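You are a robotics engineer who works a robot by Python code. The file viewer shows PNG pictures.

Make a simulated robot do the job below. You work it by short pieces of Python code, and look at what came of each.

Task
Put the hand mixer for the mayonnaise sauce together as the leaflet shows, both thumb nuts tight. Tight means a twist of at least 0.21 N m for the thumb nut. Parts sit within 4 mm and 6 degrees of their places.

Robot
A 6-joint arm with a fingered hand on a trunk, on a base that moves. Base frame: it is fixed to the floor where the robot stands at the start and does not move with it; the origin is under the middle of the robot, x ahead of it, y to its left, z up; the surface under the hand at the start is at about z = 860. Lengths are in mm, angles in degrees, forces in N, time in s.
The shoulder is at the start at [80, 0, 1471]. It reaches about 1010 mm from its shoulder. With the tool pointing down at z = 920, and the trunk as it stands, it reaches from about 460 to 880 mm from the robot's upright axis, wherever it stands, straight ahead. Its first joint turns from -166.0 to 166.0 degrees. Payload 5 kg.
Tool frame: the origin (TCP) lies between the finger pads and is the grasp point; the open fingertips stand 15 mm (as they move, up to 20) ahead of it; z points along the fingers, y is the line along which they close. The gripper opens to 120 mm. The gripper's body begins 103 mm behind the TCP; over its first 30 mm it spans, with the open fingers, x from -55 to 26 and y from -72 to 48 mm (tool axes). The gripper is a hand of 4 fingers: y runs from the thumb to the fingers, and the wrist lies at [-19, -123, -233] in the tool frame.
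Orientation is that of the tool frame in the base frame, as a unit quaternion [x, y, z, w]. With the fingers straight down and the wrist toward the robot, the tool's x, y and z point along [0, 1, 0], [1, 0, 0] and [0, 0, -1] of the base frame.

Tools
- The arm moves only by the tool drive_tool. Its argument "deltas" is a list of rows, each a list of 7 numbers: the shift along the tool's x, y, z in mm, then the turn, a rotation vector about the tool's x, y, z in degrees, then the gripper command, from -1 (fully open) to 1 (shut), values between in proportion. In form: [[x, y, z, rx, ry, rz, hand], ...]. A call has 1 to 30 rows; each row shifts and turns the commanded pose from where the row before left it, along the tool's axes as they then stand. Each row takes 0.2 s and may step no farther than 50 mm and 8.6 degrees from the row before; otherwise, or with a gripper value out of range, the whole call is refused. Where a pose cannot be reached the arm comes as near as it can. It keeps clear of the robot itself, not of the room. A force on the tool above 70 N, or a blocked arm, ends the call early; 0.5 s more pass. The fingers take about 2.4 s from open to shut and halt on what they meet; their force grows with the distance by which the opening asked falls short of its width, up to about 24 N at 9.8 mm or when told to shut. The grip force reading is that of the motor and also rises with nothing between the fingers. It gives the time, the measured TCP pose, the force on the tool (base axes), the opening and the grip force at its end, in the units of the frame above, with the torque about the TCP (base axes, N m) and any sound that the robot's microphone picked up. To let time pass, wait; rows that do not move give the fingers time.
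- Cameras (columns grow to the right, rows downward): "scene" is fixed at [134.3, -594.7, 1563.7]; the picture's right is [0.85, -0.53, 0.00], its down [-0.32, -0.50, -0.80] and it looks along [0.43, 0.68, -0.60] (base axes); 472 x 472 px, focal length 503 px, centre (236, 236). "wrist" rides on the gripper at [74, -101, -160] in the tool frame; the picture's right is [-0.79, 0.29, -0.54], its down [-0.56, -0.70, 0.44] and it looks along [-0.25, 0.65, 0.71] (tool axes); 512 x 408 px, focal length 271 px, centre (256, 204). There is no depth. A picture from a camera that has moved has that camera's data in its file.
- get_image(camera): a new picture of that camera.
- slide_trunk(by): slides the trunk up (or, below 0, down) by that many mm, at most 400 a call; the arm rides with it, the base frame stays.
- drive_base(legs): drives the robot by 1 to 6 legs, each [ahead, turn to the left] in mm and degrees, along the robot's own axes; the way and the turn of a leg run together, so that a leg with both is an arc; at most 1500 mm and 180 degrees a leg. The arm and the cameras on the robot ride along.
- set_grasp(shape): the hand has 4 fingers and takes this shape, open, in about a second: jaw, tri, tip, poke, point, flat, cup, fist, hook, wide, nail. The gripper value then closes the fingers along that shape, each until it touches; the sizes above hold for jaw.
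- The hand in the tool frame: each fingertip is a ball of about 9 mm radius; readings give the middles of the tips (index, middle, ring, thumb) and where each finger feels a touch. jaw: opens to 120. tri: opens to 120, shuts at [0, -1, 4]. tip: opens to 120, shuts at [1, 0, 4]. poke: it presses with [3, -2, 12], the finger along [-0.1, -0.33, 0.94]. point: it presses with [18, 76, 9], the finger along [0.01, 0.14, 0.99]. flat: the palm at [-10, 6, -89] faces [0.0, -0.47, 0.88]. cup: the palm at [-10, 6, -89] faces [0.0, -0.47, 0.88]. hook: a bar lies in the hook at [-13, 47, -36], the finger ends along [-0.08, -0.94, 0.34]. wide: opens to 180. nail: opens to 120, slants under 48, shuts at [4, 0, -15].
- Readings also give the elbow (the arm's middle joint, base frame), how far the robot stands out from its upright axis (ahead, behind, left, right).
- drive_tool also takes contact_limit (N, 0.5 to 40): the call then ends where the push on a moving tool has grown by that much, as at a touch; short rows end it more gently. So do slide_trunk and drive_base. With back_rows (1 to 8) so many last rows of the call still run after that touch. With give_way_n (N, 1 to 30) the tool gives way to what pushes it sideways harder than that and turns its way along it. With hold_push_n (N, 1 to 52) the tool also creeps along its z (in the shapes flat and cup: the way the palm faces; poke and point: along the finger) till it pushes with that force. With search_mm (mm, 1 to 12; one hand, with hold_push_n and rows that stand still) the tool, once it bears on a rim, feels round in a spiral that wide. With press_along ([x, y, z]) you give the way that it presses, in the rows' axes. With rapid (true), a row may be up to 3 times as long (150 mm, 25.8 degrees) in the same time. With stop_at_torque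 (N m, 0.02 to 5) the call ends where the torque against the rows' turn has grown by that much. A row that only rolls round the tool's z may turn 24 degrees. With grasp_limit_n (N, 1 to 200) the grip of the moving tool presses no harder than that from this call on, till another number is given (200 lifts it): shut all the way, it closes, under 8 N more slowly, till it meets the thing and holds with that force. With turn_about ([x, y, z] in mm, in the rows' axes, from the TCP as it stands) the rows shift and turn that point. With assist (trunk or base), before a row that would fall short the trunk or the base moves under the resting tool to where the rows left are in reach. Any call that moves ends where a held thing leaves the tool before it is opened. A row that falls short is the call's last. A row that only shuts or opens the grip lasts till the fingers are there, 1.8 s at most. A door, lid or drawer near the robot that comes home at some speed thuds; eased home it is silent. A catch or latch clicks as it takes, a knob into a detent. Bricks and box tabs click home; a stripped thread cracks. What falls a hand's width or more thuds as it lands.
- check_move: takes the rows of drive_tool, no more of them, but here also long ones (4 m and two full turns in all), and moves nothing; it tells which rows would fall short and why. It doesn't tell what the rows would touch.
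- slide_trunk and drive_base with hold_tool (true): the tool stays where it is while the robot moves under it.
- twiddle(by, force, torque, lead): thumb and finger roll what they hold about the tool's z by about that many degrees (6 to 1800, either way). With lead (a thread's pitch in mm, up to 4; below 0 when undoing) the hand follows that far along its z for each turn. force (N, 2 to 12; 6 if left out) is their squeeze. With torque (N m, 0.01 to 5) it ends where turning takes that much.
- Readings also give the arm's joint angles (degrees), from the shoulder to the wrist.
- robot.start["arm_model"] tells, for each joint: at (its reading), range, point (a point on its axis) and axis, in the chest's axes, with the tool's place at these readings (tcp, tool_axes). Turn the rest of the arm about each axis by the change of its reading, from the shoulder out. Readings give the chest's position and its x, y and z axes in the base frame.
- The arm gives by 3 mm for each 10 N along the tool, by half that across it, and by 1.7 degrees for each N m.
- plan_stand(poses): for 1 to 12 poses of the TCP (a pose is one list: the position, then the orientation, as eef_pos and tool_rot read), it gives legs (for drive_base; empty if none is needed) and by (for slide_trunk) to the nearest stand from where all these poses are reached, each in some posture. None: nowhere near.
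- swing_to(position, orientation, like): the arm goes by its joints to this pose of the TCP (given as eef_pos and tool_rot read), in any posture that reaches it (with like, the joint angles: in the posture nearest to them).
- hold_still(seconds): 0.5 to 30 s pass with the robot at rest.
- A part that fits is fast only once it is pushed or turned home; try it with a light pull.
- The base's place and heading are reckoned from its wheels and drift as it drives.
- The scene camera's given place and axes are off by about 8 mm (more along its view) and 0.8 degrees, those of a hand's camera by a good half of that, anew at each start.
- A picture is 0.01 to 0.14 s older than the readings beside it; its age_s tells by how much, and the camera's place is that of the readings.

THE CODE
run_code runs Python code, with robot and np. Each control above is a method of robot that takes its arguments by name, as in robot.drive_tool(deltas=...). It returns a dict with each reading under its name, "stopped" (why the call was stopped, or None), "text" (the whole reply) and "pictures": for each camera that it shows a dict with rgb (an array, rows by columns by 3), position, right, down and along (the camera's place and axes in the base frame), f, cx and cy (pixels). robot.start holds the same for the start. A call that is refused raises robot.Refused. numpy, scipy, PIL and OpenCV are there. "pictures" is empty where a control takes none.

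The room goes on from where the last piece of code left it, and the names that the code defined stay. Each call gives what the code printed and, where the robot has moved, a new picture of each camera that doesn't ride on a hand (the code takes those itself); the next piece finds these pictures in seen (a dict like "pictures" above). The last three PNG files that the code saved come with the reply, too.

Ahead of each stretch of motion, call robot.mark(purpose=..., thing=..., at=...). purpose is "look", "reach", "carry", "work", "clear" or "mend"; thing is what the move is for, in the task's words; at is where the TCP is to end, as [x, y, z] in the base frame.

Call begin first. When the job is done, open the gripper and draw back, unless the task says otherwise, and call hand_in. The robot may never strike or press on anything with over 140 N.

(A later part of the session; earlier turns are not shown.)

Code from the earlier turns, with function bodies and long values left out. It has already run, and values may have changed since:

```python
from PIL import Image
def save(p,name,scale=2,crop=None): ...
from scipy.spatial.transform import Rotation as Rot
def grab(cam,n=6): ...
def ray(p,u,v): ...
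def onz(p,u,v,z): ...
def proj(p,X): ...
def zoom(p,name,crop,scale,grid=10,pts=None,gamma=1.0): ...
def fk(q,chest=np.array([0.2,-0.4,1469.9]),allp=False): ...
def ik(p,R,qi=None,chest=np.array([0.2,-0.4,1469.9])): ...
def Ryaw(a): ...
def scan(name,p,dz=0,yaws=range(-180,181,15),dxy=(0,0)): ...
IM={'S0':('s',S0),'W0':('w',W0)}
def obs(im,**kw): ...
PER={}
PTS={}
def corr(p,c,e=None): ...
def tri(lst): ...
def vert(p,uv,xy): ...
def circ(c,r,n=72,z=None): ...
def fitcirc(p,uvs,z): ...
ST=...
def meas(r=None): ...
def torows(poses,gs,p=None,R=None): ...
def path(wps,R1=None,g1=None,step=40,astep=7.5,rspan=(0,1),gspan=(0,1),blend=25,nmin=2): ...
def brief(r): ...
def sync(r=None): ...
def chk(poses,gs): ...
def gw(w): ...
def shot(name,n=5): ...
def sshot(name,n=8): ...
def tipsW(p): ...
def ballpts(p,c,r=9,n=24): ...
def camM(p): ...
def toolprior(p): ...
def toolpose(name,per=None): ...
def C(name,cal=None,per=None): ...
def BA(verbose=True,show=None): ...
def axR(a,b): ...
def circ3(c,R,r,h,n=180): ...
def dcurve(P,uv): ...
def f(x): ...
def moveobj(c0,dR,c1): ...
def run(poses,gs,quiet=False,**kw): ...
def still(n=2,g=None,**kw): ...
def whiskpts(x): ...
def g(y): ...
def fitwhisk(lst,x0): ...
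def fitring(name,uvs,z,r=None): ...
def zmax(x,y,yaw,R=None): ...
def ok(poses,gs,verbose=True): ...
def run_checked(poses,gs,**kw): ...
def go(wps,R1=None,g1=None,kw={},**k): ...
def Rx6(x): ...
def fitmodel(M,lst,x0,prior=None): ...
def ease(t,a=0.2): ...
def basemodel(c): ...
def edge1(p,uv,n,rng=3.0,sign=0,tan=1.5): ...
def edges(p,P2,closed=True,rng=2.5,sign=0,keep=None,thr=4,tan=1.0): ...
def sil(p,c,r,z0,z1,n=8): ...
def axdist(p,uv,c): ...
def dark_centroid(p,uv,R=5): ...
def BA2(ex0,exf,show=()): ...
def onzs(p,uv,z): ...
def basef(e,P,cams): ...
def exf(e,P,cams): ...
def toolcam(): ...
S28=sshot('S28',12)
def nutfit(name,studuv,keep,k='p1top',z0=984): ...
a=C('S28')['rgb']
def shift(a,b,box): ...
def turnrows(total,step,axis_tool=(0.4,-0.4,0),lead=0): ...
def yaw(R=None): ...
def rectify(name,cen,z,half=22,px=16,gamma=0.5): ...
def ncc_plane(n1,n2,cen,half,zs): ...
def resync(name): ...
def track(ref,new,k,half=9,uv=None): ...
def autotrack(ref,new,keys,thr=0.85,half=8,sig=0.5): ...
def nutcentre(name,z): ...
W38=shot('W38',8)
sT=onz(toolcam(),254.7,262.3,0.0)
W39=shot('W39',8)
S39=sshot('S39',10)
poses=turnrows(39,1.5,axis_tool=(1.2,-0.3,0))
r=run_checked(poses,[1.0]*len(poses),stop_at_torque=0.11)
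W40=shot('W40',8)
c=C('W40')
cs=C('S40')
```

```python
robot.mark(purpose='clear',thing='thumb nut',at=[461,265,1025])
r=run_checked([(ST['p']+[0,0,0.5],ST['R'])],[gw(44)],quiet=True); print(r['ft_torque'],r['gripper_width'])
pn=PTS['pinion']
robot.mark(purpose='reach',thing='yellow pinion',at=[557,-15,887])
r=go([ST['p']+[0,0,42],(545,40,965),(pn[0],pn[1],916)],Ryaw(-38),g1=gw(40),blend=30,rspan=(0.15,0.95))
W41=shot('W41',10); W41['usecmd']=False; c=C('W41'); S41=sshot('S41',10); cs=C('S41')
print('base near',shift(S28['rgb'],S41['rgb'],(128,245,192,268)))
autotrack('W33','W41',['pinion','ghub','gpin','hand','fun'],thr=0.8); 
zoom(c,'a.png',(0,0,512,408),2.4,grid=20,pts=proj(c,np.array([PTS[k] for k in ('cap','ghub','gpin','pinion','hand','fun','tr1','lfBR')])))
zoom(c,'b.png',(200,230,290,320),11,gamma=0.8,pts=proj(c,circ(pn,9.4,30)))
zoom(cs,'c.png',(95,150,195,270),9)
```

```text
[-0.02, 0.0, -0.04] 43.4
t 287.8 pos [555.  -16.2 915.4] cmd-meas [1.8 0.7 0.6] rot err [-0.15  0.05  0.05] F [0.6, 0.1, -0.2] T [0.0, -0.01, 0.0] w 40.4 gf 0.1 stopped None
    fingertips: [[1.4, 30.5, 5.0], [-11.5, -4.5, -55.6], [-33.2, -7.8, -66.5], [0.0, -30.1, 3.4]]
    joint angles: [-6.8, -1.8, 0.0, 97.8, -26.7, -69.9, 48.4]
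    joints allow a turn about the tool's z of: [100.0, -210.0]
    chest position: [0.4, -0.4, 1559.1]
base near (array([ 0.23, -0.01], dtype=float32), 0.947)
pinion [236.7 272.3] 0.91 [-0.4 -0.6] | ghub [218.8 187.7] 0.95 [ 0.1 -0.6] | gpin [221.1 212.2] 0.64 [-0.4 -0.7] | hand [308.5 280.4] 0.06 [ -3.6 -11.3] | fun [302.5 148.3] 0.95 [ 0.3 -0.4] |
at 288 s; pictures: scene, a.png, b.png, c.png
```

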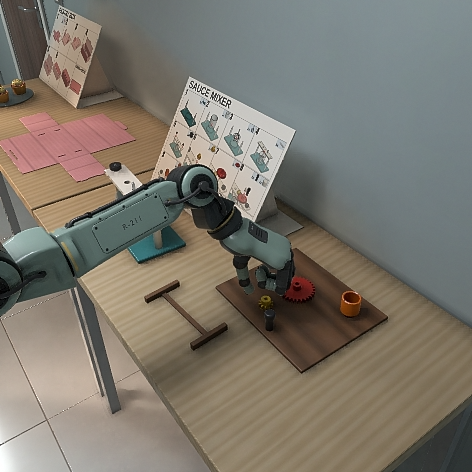

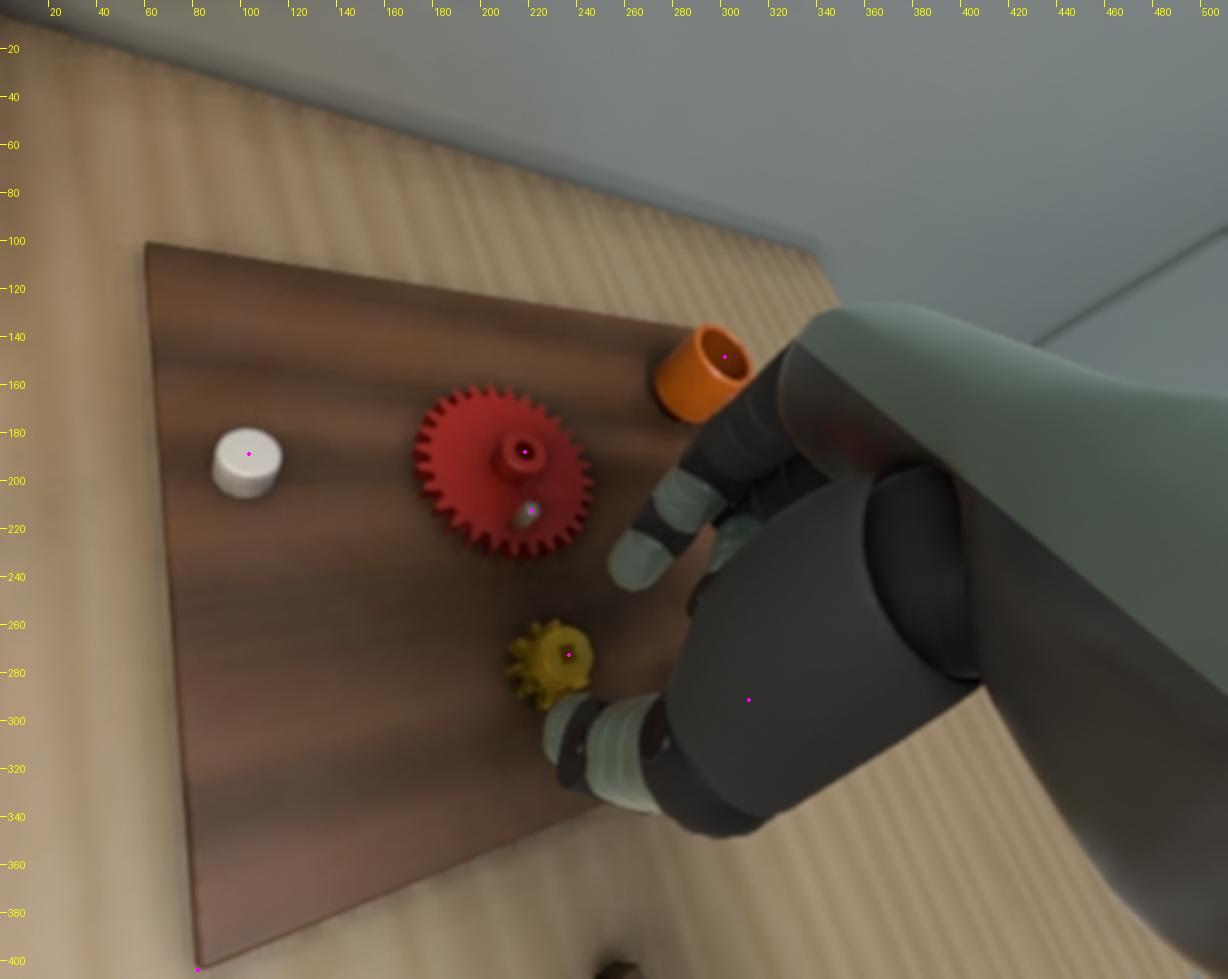

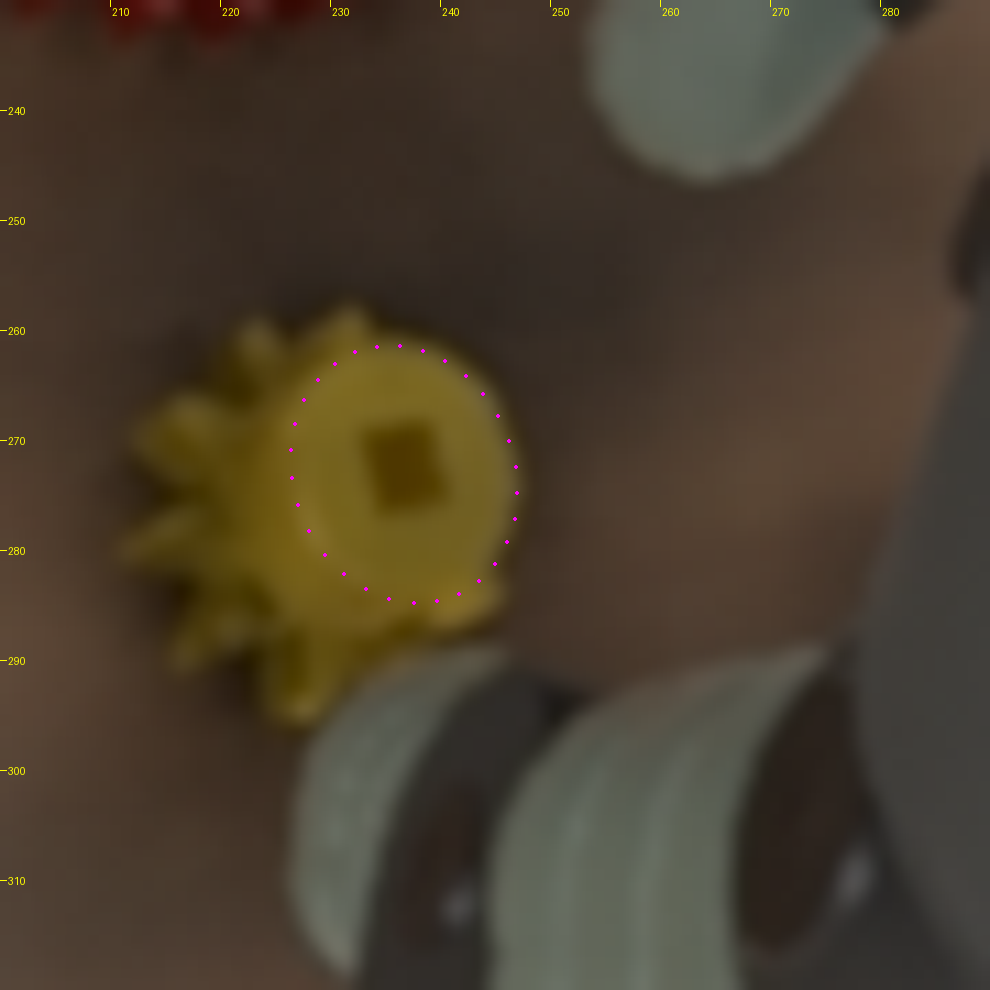

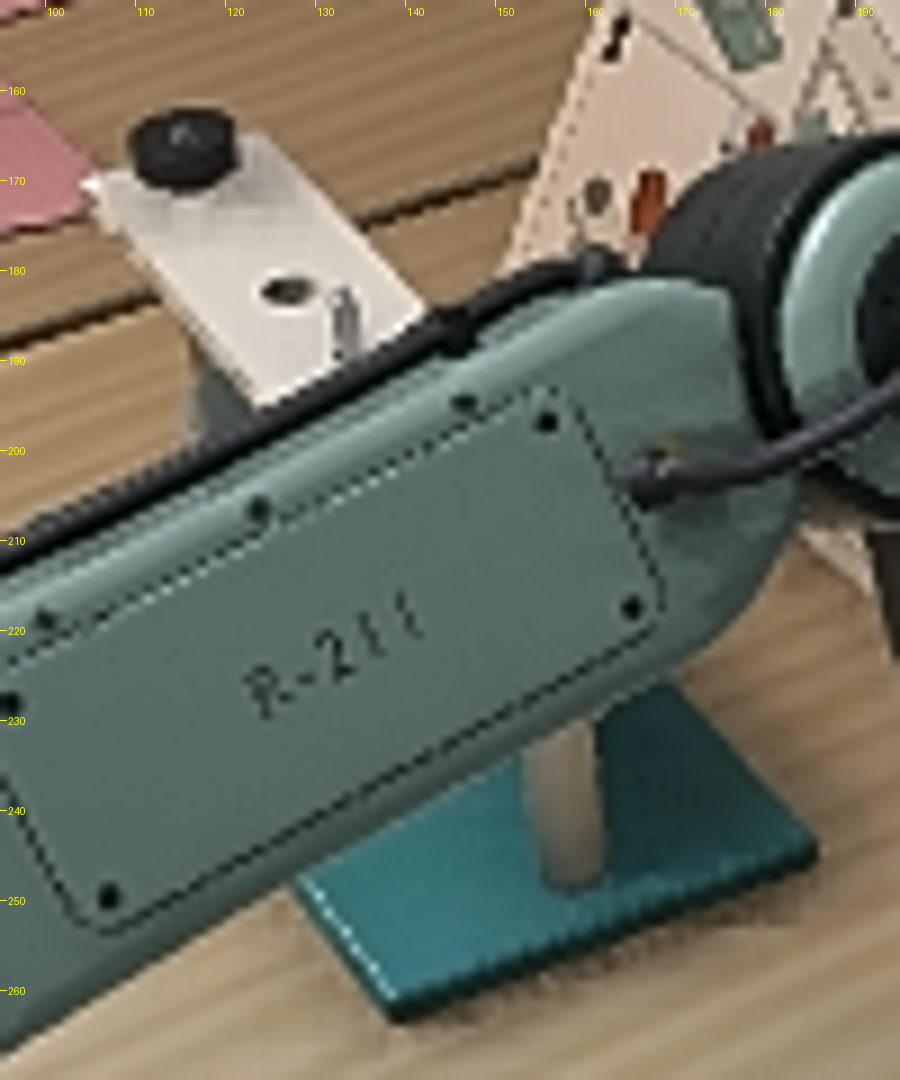

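```python
obs('W41',pinion=(236.8,272.5),cap=(103.4,189.2),gpin=(221.6,212.2,0.5))
r=BA(show=['pinion','ghub','cap','fun']); resync('W41'); pn=PTS['pinion']
tgt=np.r_[pn[:2],pn[2]+1.2]-ST['R']@np.array([0.9,0.0,0])
r=go([tgt],g1=gw(34),step=16,nmin=3)
r=still(2,1.0,grasp_limit_n=10)
W42=shot('W42',8); W42['usecmd']=False; c=C('W42'); print(toolpose('W42')[0])
zoom(c,'a.png',(205,220,295,310),11,gamma=0.7)
```

```text
cal s [-0.01 -5.34 -3.54 -0.02 -0.43  1.28] w [ 0.38 -2.65  4.   -0.13 -0.35  0.06] sd w [0.4  0.39 0.46 0.07 0.07 0.06]
cap [631.9  74.  881. ] [0.5 0.4 0.8]
fun [ 676.9 -122.6  909.4] [0.6 0.6 0.8]
ghub [633.5 -16.5 886.8] [0.5 0.4 0.7]
pinion [556.9 -15.5 885.2] [0.4 0.4 0.7]
rms 0.44 big []
tobs [ 0.4  0.9 -0.7 -0.1 -0.4  0.6 -0.  -0.1  0.2  0.1 -0.2 -0.2  0.1 -0.7]
t 288.8 pos [555.6 -15.4 886.6] cmd-meas [ 0.7 -0.8 -0.2] rot err [0.18 0.11 0.02] F [0.5, 0.2, 0.3] T [-0.01, 0.01, -0.02] w 35.2 gf 0.1 stopped None
    fingertips: [[0.9, 23.3, 4.4], [-11.5, -4.5, -55.6], [-31.9, -8.2, -64.5], [-0.9, -28.2, 2.6]]
    joint angles: [-6.9, -1.5, 0.0, 92.7, -27.7, -65.7, 50.9]
    joints allow a turn about the tool's z of: [130.0, -200.0]
    chest position: [0.1, -0.3, 1559.1]
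t 290.9 pos [555.6 -15.4 886.7] cmd-meas [ 0.7 -0.8 -0.3] rot err [ 0.13  0.22 -0.08] F [-1.1, 0.0, 0.9] T [-0.01, 0.02, -0.02] w 16.9 gf 9.6 stopped None
    mean force: [0.0, -0.15, 0.3]
    fingertips: [[2.0, 14.7, 4.6], [-11.1, -3.2, -64.1], [-33.4, -7.3, -73.0], [-0.2, -17.1, 3.1]]
    touch: [[0.1, 8.6, 4.6], -, -, [1.5, -11.0, 3.9]]
    joint angles: [-6.9, -1.5, 0.0, 92.7, -27.7, -65.7, 50.9]
    joints allow a turn about the tool's z of: [130.0, -200.0]
    chest position: [0.2, -0.3, 1559.1]
[555.33542366 -15.69322255 887.07292593]
at 291 s; pictures: scene, a.png
```

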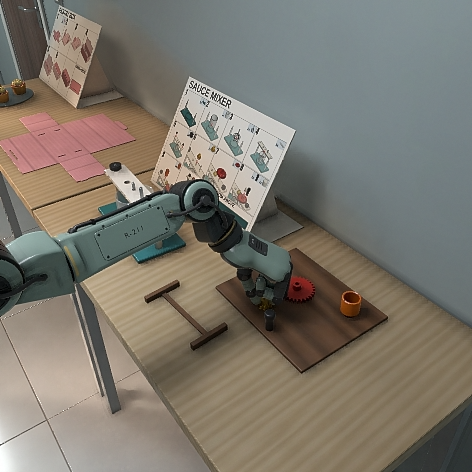

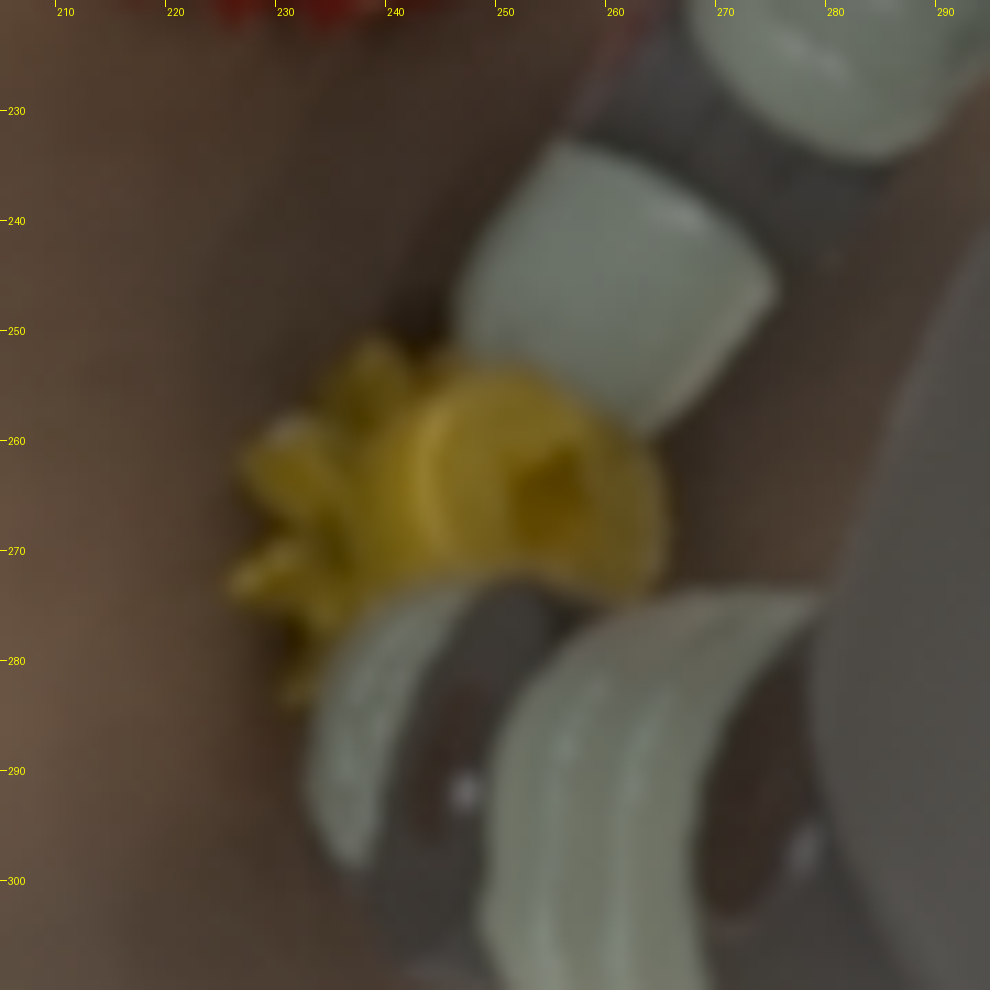

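```python
robot.mark(purpose='carry',thing='yellow pinion',at=[461,376,990])
r=go([ST['p']+[0,0,55],(520,260,1035),(461.5,376,1038),(461.5,376,1018)],Ryaw(52),blend=40,rspan=(0.1,0.85))
W43=shot('W43',12); W43['usecmd']=False; c=C('W43'); S43=sshot('S43',12); cs=C('S43')
zoom(c,'a.png',(0,0,512,408),2.4,grid=20,pts=proj(c,np.array([PTS[k] for k in ('p1top','p2top','wt3','ax','fh','lfBL','lfTL','pinkC','pinkD','pinkA')])))
zoom(c,'b.png',(205,220,295,310),11,gamma=0.8)
zoom(cs,'c.png',(105,150,165,210),17,gamma=0.8)
```

```text
t 295.5 pos [ 462.6  377.1 1017.5] cmd-meas [-1.1 -1.1  0.5] rot err [ 0.32 -0.11  0.28] F [-0.1, -0.2, 0.0] T [0.0, 0.02, -0.01] w 15.8 gf 9.8 stopped None
    fingertips: [[2.0, 14.7, 4.6], [-11.8, -3.0, -68.5], [-33.4, -4.7, -77.6], [0.5, -17.0, 2.8]]
    touch: [[1.5, 9.3, 5.4], -, -, [1.1, -10.3, 3.8]]
    joint angles: [-40.0, 7.3, 0.0, 104.4, 7.2, -75.6, -11.3]
    joints allow a turn about the tool's z of: [110.0, -110.0]
    chest position: [0.2, -0.1, 1559.1]
at 296 s; pictures: scene, a.png, b.png, c.png
```

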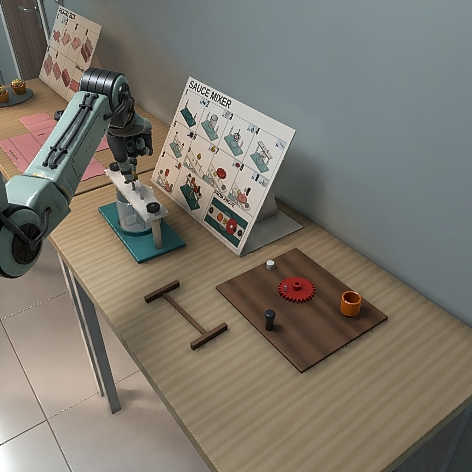

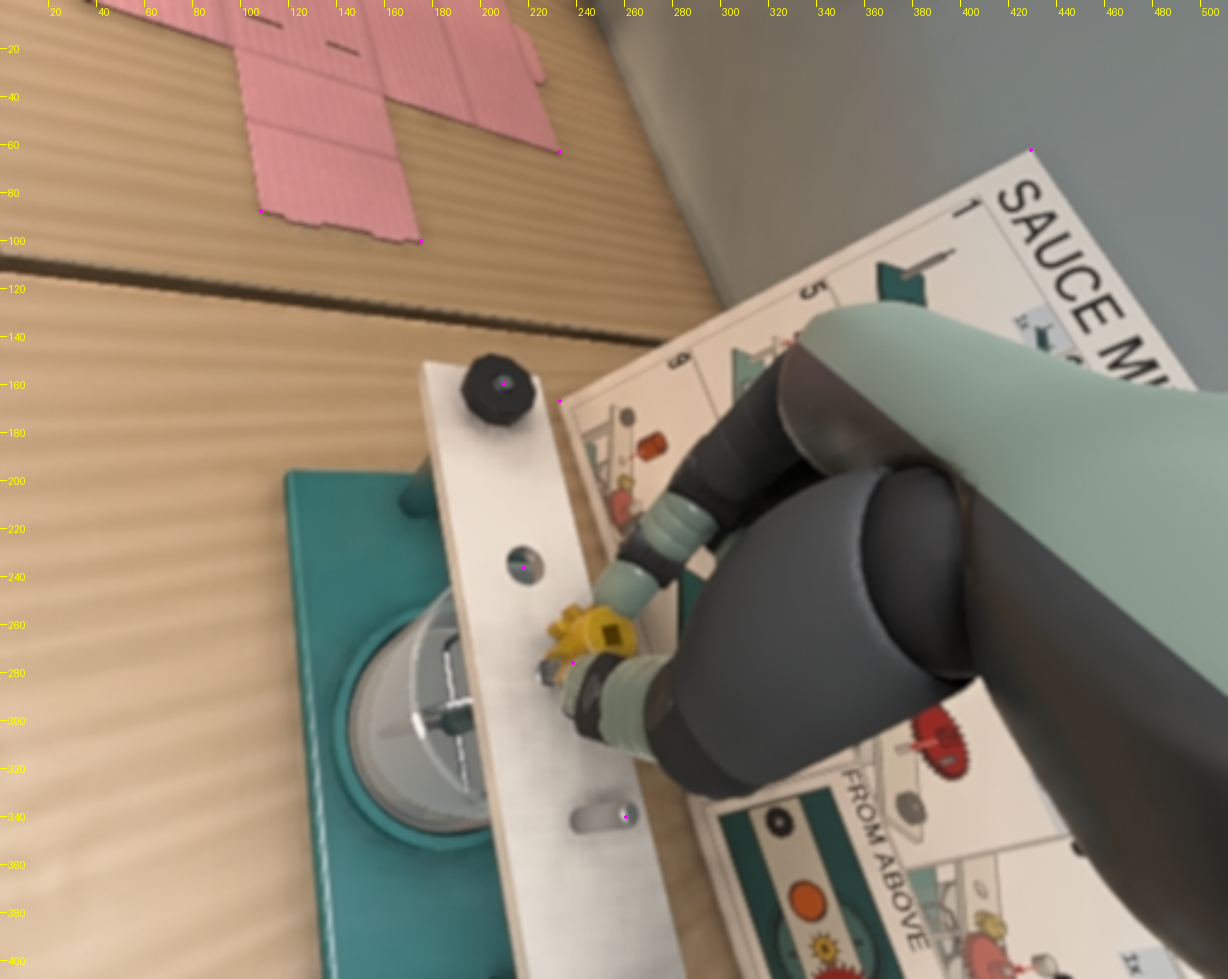

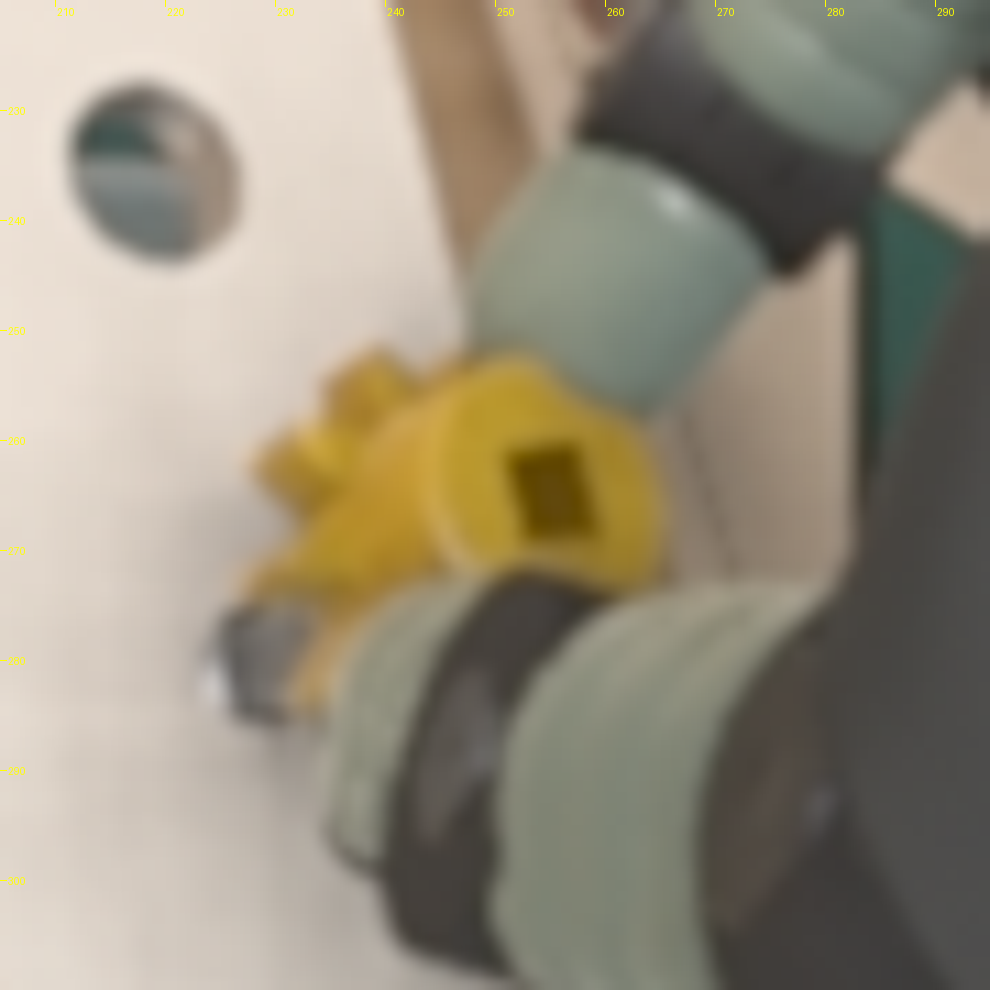

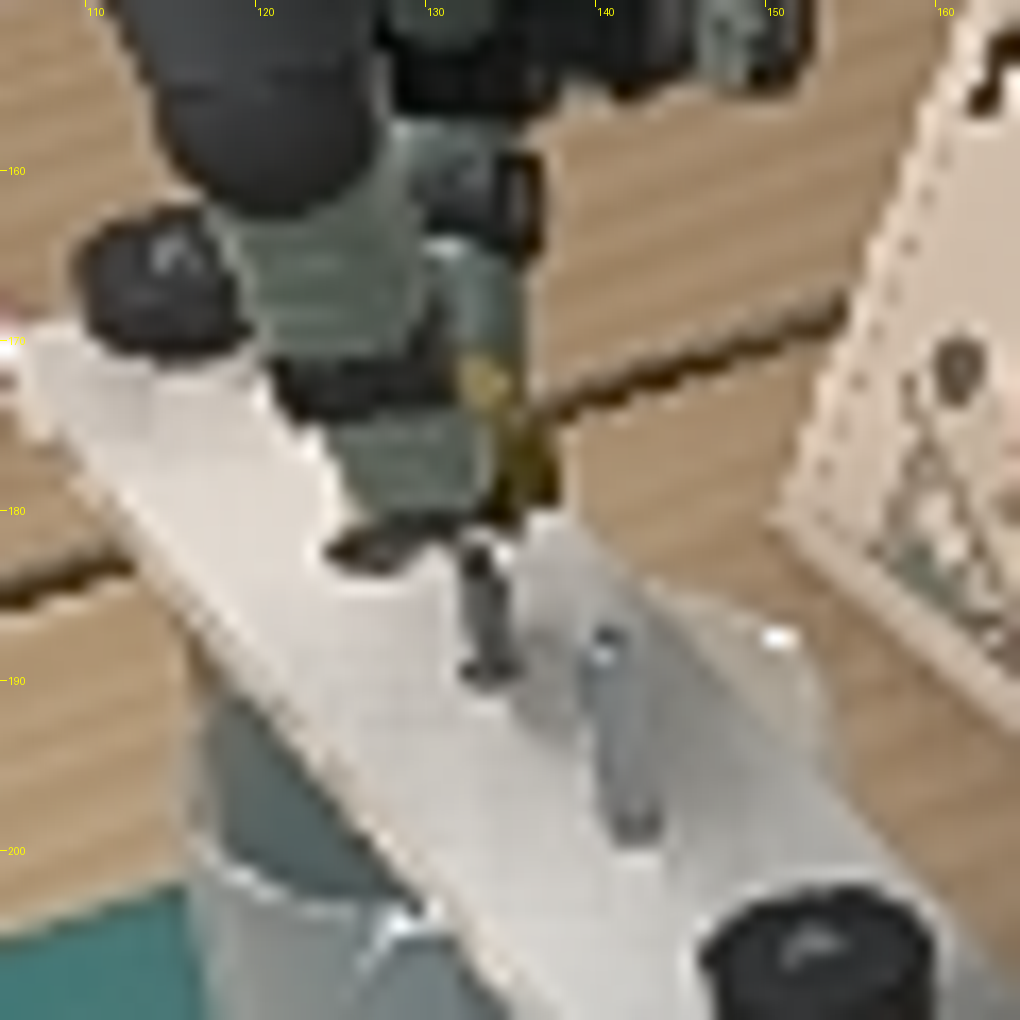

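```python
autotrack('W19','W43',['pinkA','pinkB','pinkC','pinkD','lfBL','lfTL'],thr=0.85)
autotrack('W35','W43',['fh','p1top'],thr=0.8,half=10)
zoom(c,'a.png',(160,255,280,355),10,pts=proj(c,np.array([PTS[k] for k in ('wt3','ax')])))
obs('W43',fh=(219,235.6),ax=(262.2,339.6,0.6),p1top=(210.3,159.3,0.6))
obs('S43',ax=(140.5,187.9,0.4),wt3=(133.0,183.0,0.5))
r=BA(show=['wt3','ax','fh','p1top']); print(PER['W43'].round(2))
c=C('W43'); tp,tR=toolpose('W43'); print(tp)
sq=np.array([(250.9,261),(257.8,259.8),(259.6,268.7),(252.7,269.8)])
for zt_ in (1,1.5,2):
    Q=onzs(c,sq,tp[2]-zt_); print(zt_,Q.mean(0).round(2),[(np.linalg.norm(Q[i]-Q[i-1]).round(2),np.degrees(np.arctan2(*(Q[i]-Q[i-1])[1::-1])).round(1)) for i in range(4)])
print('mid hole',onz(c,228.5,280.7,970.3))
zoom(c,'b.png',(215,245,275,295),18,gamma=0.8,pts=np.vstack([proj(c,circ(PTS['wt3'],rr,16,z=z)) for z,rr in ((970.3,4.8),(988.7,3))]))
```

```text
pinkA [108.8  87.8] 0.97 [-0.1 -0.1] | pinkB [97.8 19.2] 0.96 [ 0.7 -0.1] | pinkC [175.8 100.7] 0.95 [0.2 0.1] | pinkD [233.8  63.2] 0.97 [-0.2 -0. ] | lfBL [235.2 169. ] 0.71 [2.1 1.6] | lfTL [425.6  56.8] 0.69 [-3.8 -4.5] | 
fh [219.3 235.3] 0.97 [ 0.8 -1.4] | p1top [210.5 159.2] 0.8 [ 0.3 -0.5] | 
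cal s [-0.27 -5.12 -3.41 -0.   -0.42  1.27] w [ 0.38 -2.69  3.94 -0.14 -0.35  0.06] sd w [0.4  0.38 0.46 0.07 0.07 0.05]
ax [460.8 328.  998.9] [0.4 0.3 0.7]
fh [461.6 415.8 971.2] [0.8 0.8 1.4]
p1top [462.3 487.4 985.7] [0.3 0.4 0.6]
wt3 [461.6 375.7 988.8] [0.4 0.4 0.7]
rms 0.44 big []
tobs [ 0.4  0.9 -0.7 -0.  -0.4  0.6  0.  -0.2  0.2  0.1 -0.2 -0.2  0.1 -0.7]
[-0.32 -0.27 -0.34  0.01  0.02 -0.01]
[ 461.47065781  376.96572306 1016.72219998]
1 [ 459.66  377.13 1015.72] [(np.float64(6.35), np.float64(86.3)), (np.float64(6.22), np.float64(1.0)), (np.float64(6.55), np.float64(-94.6)), (np.float64(6.11), np.float64(179.2))]
1.5 [ 460.03  377.22 1015.22] [(np.float64(6.37), np.float64(86.3)), (np.float64(6.24), np.float64(1.0)), (np.float64(6.57), np.float64(-94.6)), (np.float64(6.13), np.float64(179.2))]
2 [ 460.39  377.31 1014.72] [(np.float64(6.39), np.float64(86.3)), (np.float64(6.26), np.float64(1.0)), (np.float64(6.59), np.float64(-94.6)), (np.float64(6.15), np.float64(179.2))]
mid hole [461.46004441 375.97480876 970.3       ]
at 296 s; pictures: a.png, b.png
```

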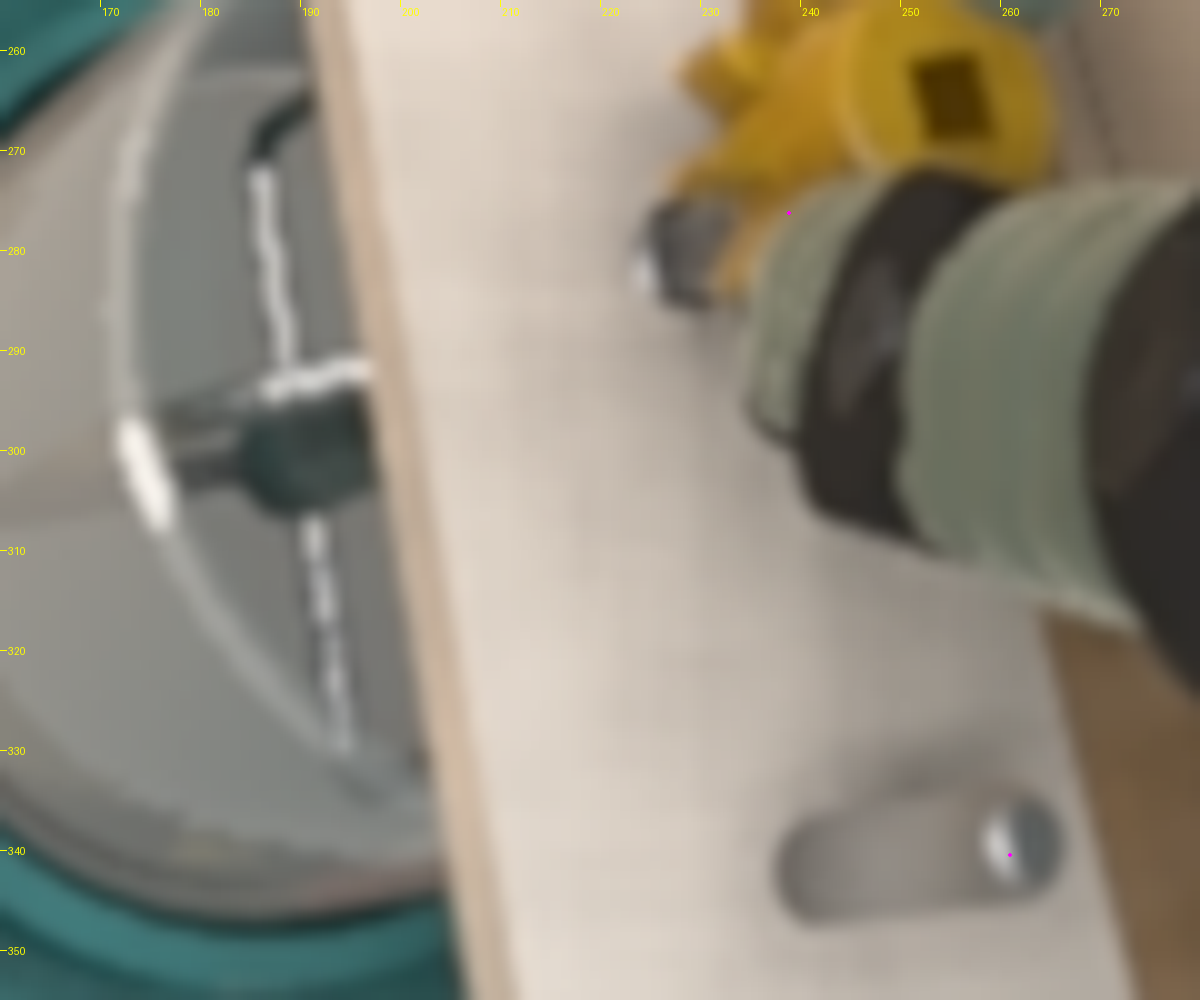

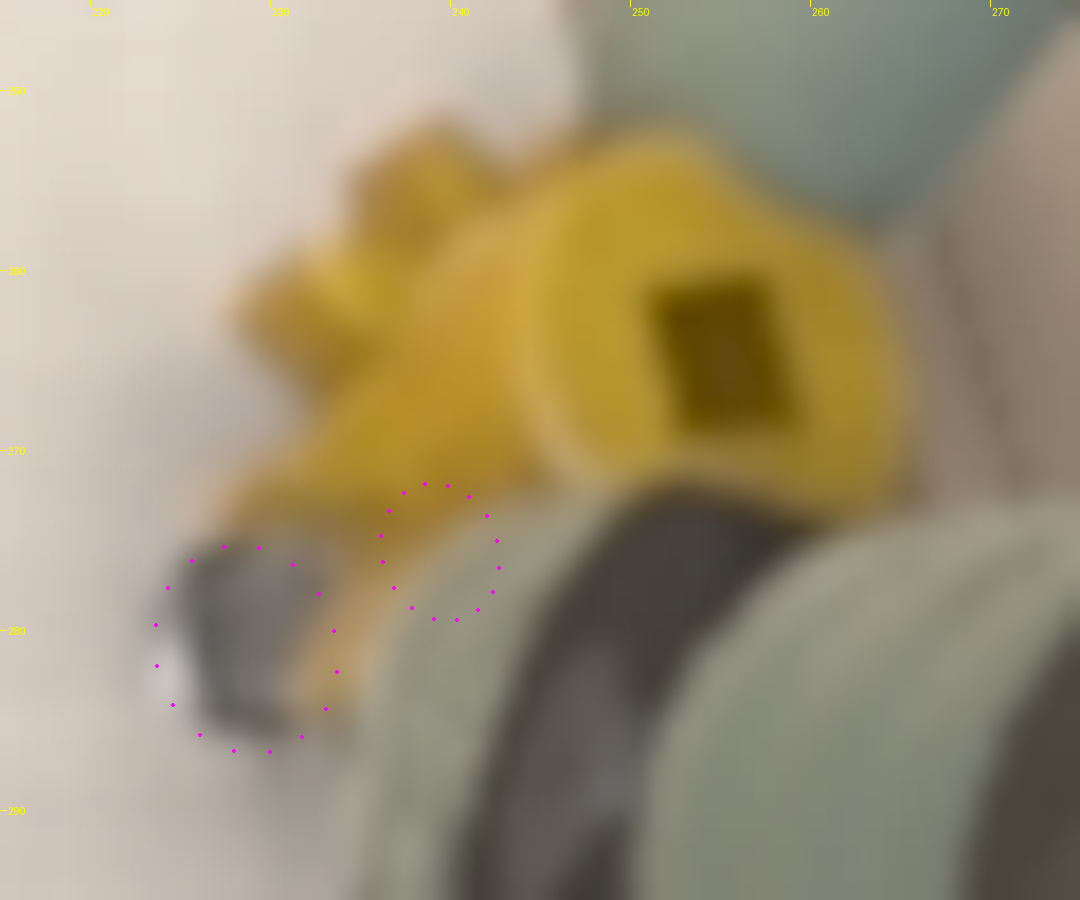

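```python
A=onz(c,185.9,270,882); B=onz(c,194.3,329,882); wy=np.degrees(np.arctan2(*(A-B)[1::-1]))-90; print('whisk yaw',wy,(A+B)/2)
resync('W43')
dR=Rot.from_euler('z',np.clip(wy+1.5,-4,4),degrees=True).as_matrix()
p0,R0=moveobj(np.array([460.05,377.2,1015.2]),dR,np.array([461.55,375.85,1012]))
poses=[(p0,R0)]+[(p0-[0,0,d],R0) for d in (1.5,3,4.5,6,7.5,9,11,13,15,17,19,21,22.5,24,25.5,27)]
r=run_checked(poses,[1.0]*len(poses),contact_limit=2.5)
W44=shot('W44',8); W44['usecmd']=False; c=C('W44'); S44=sshot('S44',10); cs=C('S44'); print(toolpose('W44')[0])
zoom(c,'b.png',(205,220,295,310),11,gamma=0.8,pts=[proj(c,PTS['wt3'])])
zoom(cs,'c.png',(105,150,165,210),17,gamma=0.8)
```

```text
whisk yaw -1.6977766238208147 [461.09080672 377.57457436 882.        ]
t 299.4 pos [463.6 376.8 990.1] cmd-meas [-0.6 -1.2  0. ] rot err [-0.08  0.09 -0.27] F [0.4, -0.1, 0.5] T [-0.02, -0.02, 0.01] w 15.8 gf 10.3 stopped stopped in row 17: the force on the tool changed by as much as was asked; the commanded pose now lies on the row's line, as far along as the tool got
    fingertips: [[2.0, 14.7, 4.6], [-11.8, -3.0, -68.5], [-33.4, -4.7, -77.6], [0.5, -17.0, 2.8]]
    touch: [[1.3, 8.5, 4.7], -, -, [1.6, -10.6, 3.7]]
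    joint angles: [-39.7, 6.5, 0.0, 100.8, 7.5, -71.3, -12.1]
    joints allow a turn about the tool's z of: [120.0, -160.0]
    chest position: [0.2, -0.2, 1559.1]
    stopped in row 17: the force on the tool changed by as much as was asked; the commanded pose now lies on the row's line, as far along as the tool got
[464.12389527 376.60579092 989.73136382]
at 299 s; pictures: scene, b.png, c.png
```

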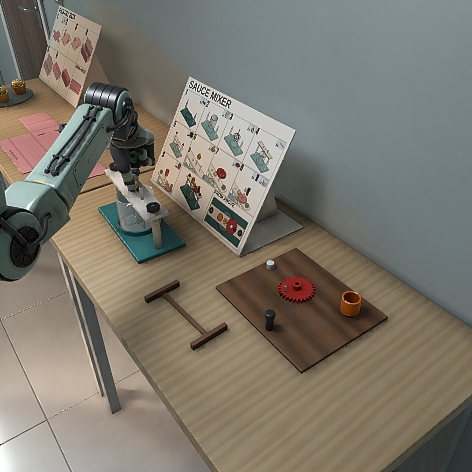

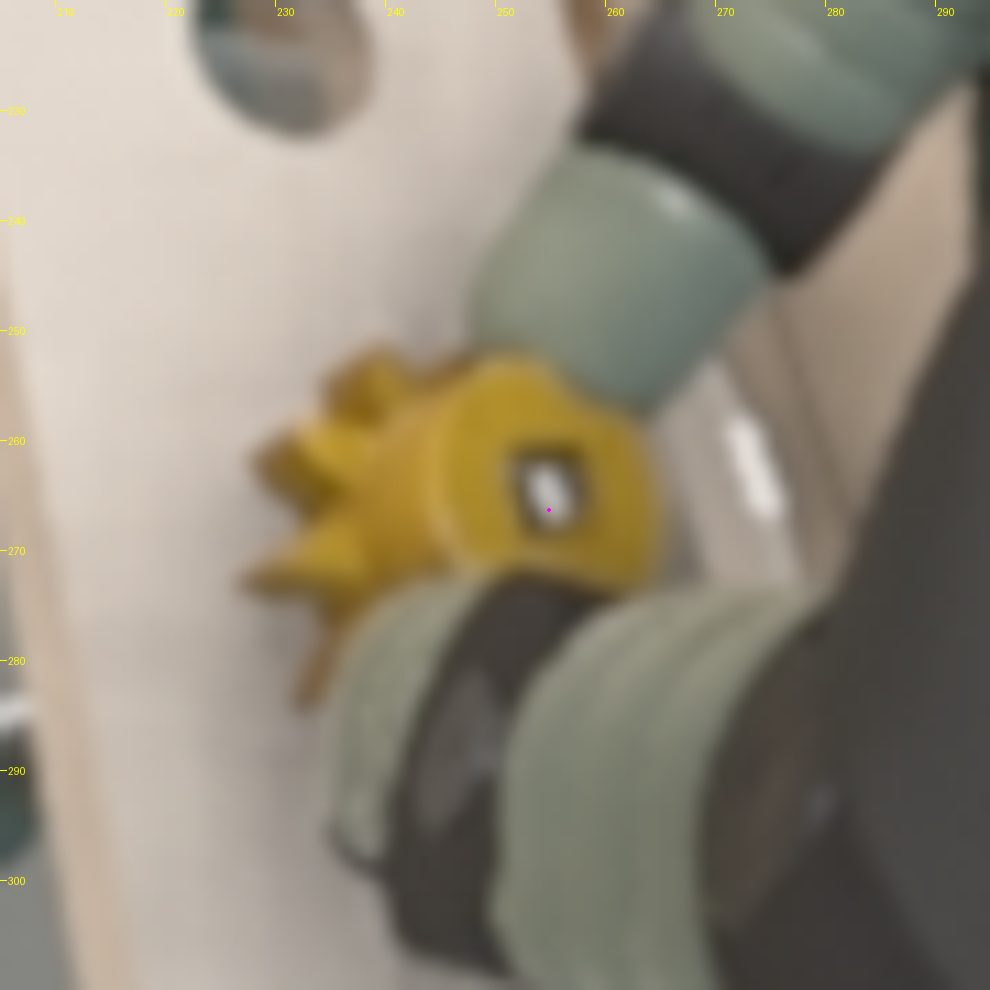

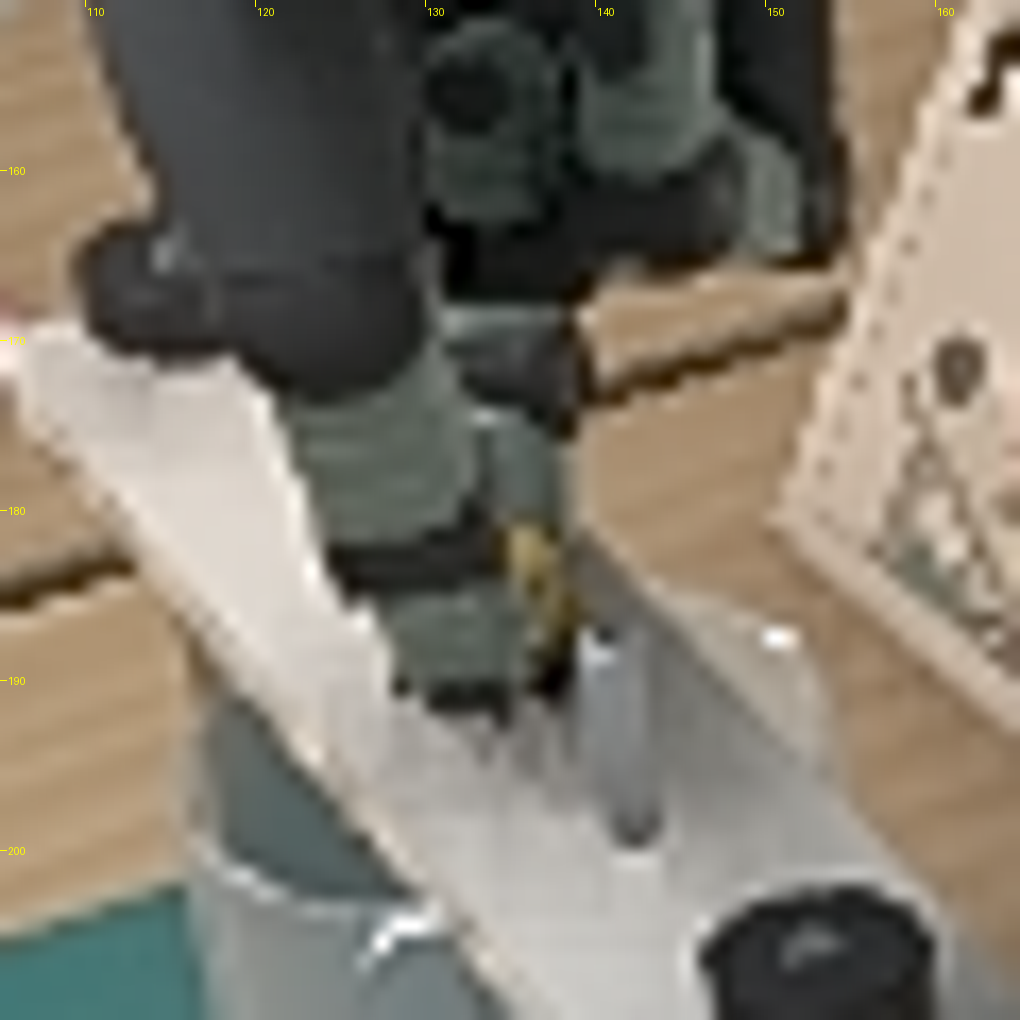

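```python
import inspect
print(ST['p'],ST['g'],yaw())
print({k:np.round(v,1) for k,v in PTS.items()})
```

```text
[462.96984065 375.61082056 990.1       ] 1.0 51.44758820108629
{'bc2': array([520.5, 505.7, 871.9]), 'bc3': array([518.9, 248.8, 871.8]), 'cap': array([631.9,  74. , 881.1]), 'cuppin': array([533.1, 173.4, 875.1]), 'fun': array([ 676.8, -122.5,  909.4]), 'ghub': array([633.5, -16.5, 886.9]), 'gpin': array([607.5, -11.5, 890.2]), 'lfBL': array([576.3, 565.5, 865.9]), 'lfBR': array([599.2, 145.7, 863.5]), 'lfTL': array([ 726.4,  573.6, 1124.7]), 'p1top': array([462.3, 487.4, 985.7]), 'tr3': array([ 734. , -170.3,  865.3]), 'hand': array([527.7, -68.7, 905.9]), 'nut2': array([ 552. , -136.9,  882.5]), 'p2sh': array([460.2, 267.9, 962.3]), 'p2top': array([460.6, 267.5, 985.6]), 'pinion': array([556.9, -15.5, 885.3]), 'tr1': array([503.8,  89.1, 865.2]), 'lfTR': array([ 749.9,  154. , 1124.5]), 'nut1': array([694.1,  71.8, 882.6]), 'tr4': array([ 515.9, -180. ,  865.4]), 'p1sh': array([462.1, 487.3, 962.2]), 'bbig': array([419.3,  17.6, 881.6]), 'bcA': array([456.1, -67.3, 881.6]), 'bcB': array([404.1, -73.7, 881.6]), 'bh2': array([427.6, -51.8, 881.6]), 'bmid': array([414.6,  57.1, 881.6]), 'wa': array([ 420.1, -281.9,  863.7]), 'wa2': array([ 419.9, -280.2,  903.4]), 'wb': array([ 434.3, -237.6,  863.6]), 'wsh': array([ 449.2, -266.6,  947.4]), 'wtop': array([ 449.4, -266.2,  969.9]), 'bh1': array([401.6, 166.6, 881.6]), 'pin2': array([461.1, 376.9, 888.1]), 'bcC': array([425.7, 188.3, 881.7]), 'bcD': array([373.2, 181.5, 881.7]), 'bpin': array([408.8, 104.7, 911.4]), 'wt2': array([462. , 376.6, 988.1]), 'pinkA': array([404.5, 680.5, 863.2]), 'pinkB': array([397.4, 817.6, 865.6]), 'restA': array([364.9, 136.4, 872.2]), 'restB': array([365.8, 127.8, 873.3]), 'pinkC':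 array([501.4, 687. , 862.4]), 'pinkD': array([650.9, 835.1, 863.1]), 'ax': array([460.8, 328. , 998.9]), 'fh': array([461.6, 415.8, 971.2]), 'wt3': array([461.6, 375.7, 988.8])}
at 299 s; pictures: none, as the robot has not moved
```

```python
S=sshot('S45'); W=shot('W45'); W['usecmd']=False
zoom(S,'s.png',(0,0,472,472),2,grid=50)
zoom(W,'w.png',(0,0,512,408),2,grid=50,gamma=0.7)
```

```text
at 299 s; pictures: s.png, w.png
```

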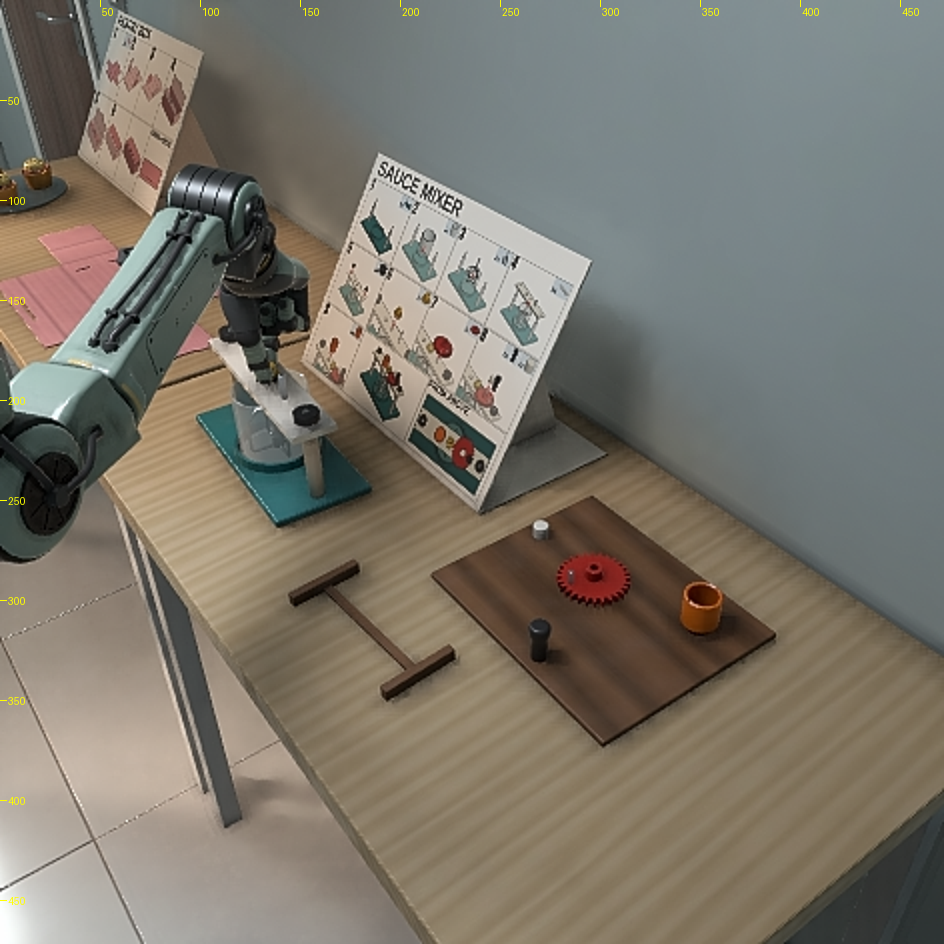

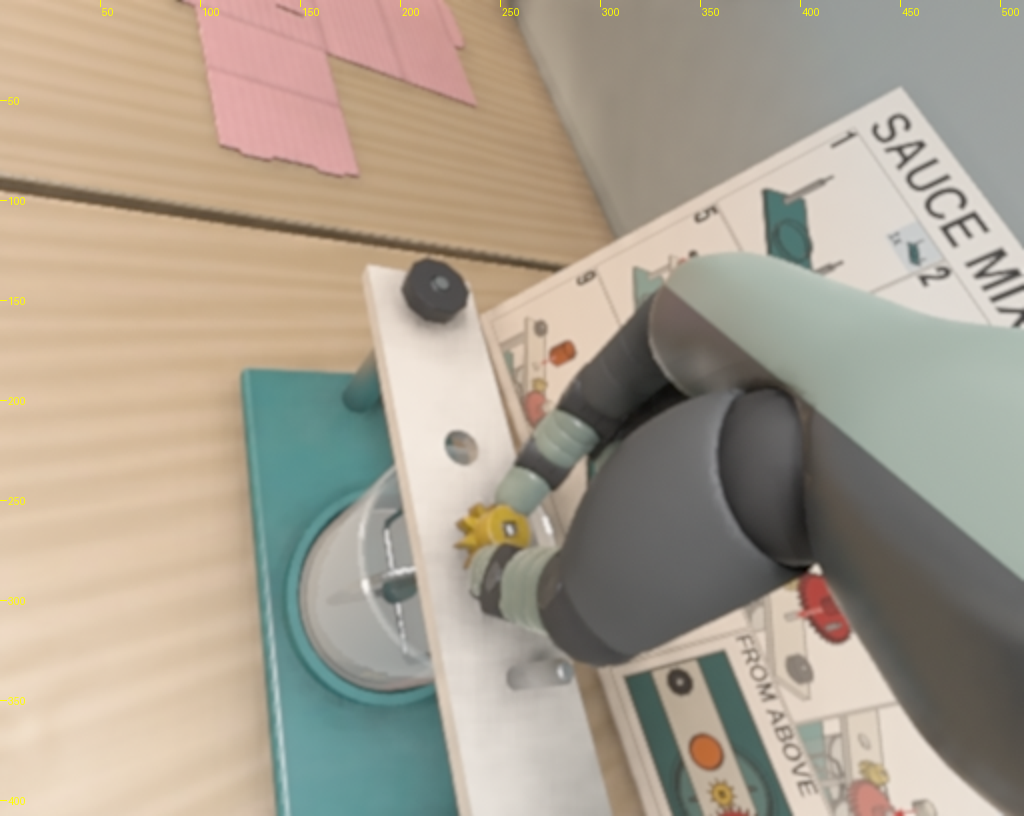

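```python
print(ST['last']['text'])
robot.mark(purpose='work',thing='pinion pressed home on the whisk square',at=[463,375.6,988.5])
r=still(5,hold_push_n=6)
W=shot('W46'); W['usecmd']=False
zoom(IM['W45'][1],'a.png',(215,230,295,310),10,gamma=0.7)
zoom(W,'b.png',(215,230,295,310),10,gamma=0.7)
```

```text
clock: 299.4
eef_pos: [463.6, 376.8, 990.1]
tool_rot: [0.328, 0.945, -0.002, 0.0]
contact_force: [0.4, -0.1, 0.5]
ft_torque: [-0.02, -0.02, 0.01]
gripper_width: 15.8
grip_force: 10.3
shape: tip
fingertips: [[2.0, 14.7, 4.6], [-11.8, -3.0, -68.5], [-33.4, -4.7, -77.6], [0.5, -17.0, 2.8]]
touch: [[1.3, 8.5, 4.7], -, -, [1.6, -10.6, 3.7]]
joint angles: [-39.7, 6.5, 0.0, 100.8, 7.5, -71.3, -12.1]
elbow: [144.7, 52.0, 1158.6]
joints allow a turn about the tool's z of: [120.0, -160.0]
trunk travel left (down, up): [-839.0, 1.0]
robot x, y, heading: [1.4, 3.3, 0.2]
stands out: [534.0, 296.0, 429.0, 338.0]
chest position: [0.2, -0.2, 1559.1]
chest axes: [[1.0, 0.0, 0.0], [0.0, 1.0, -0.0001], [0.0, 0.0001, 1.0]]
stopped in row 17: the force on the tool changed by as much as was asked; the commanded pose now lies on the row's line, as far along as the tool got
t 300.7 pos [464.5 376.2 989.1] cmd-meas [-1.5 -0.6  1. ] rot err [-0.11  0.35 -0.27] F [-0.2, 1.3, 7.0] T [0.04, -0.06, 0.0] w 18.3 gf 10.3 stopped None
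    mean force: [-0.03, -0.34, 4.54]
    fingertips: [[2.1, 14.0, 4.0], [-11.8, -3.0, -68.5], [-33.4, -4.7, -77.6], [0.2, -17.2, 2.1]]
    touch: [[2.1, 9.2, 5.5], -, -, [0.7, -11.0, 4.1]]
    joint angles: [-39.7, 6.5, 0.0, 100.6, 7.6, -70.9, -12.2]
    joints allow a turn about the tool's z of: [120.0, -160.0]
    chest position: [-1.1, -0.4, 1559.6]
at 301 s; pictures: scene, a.png, b.png
```

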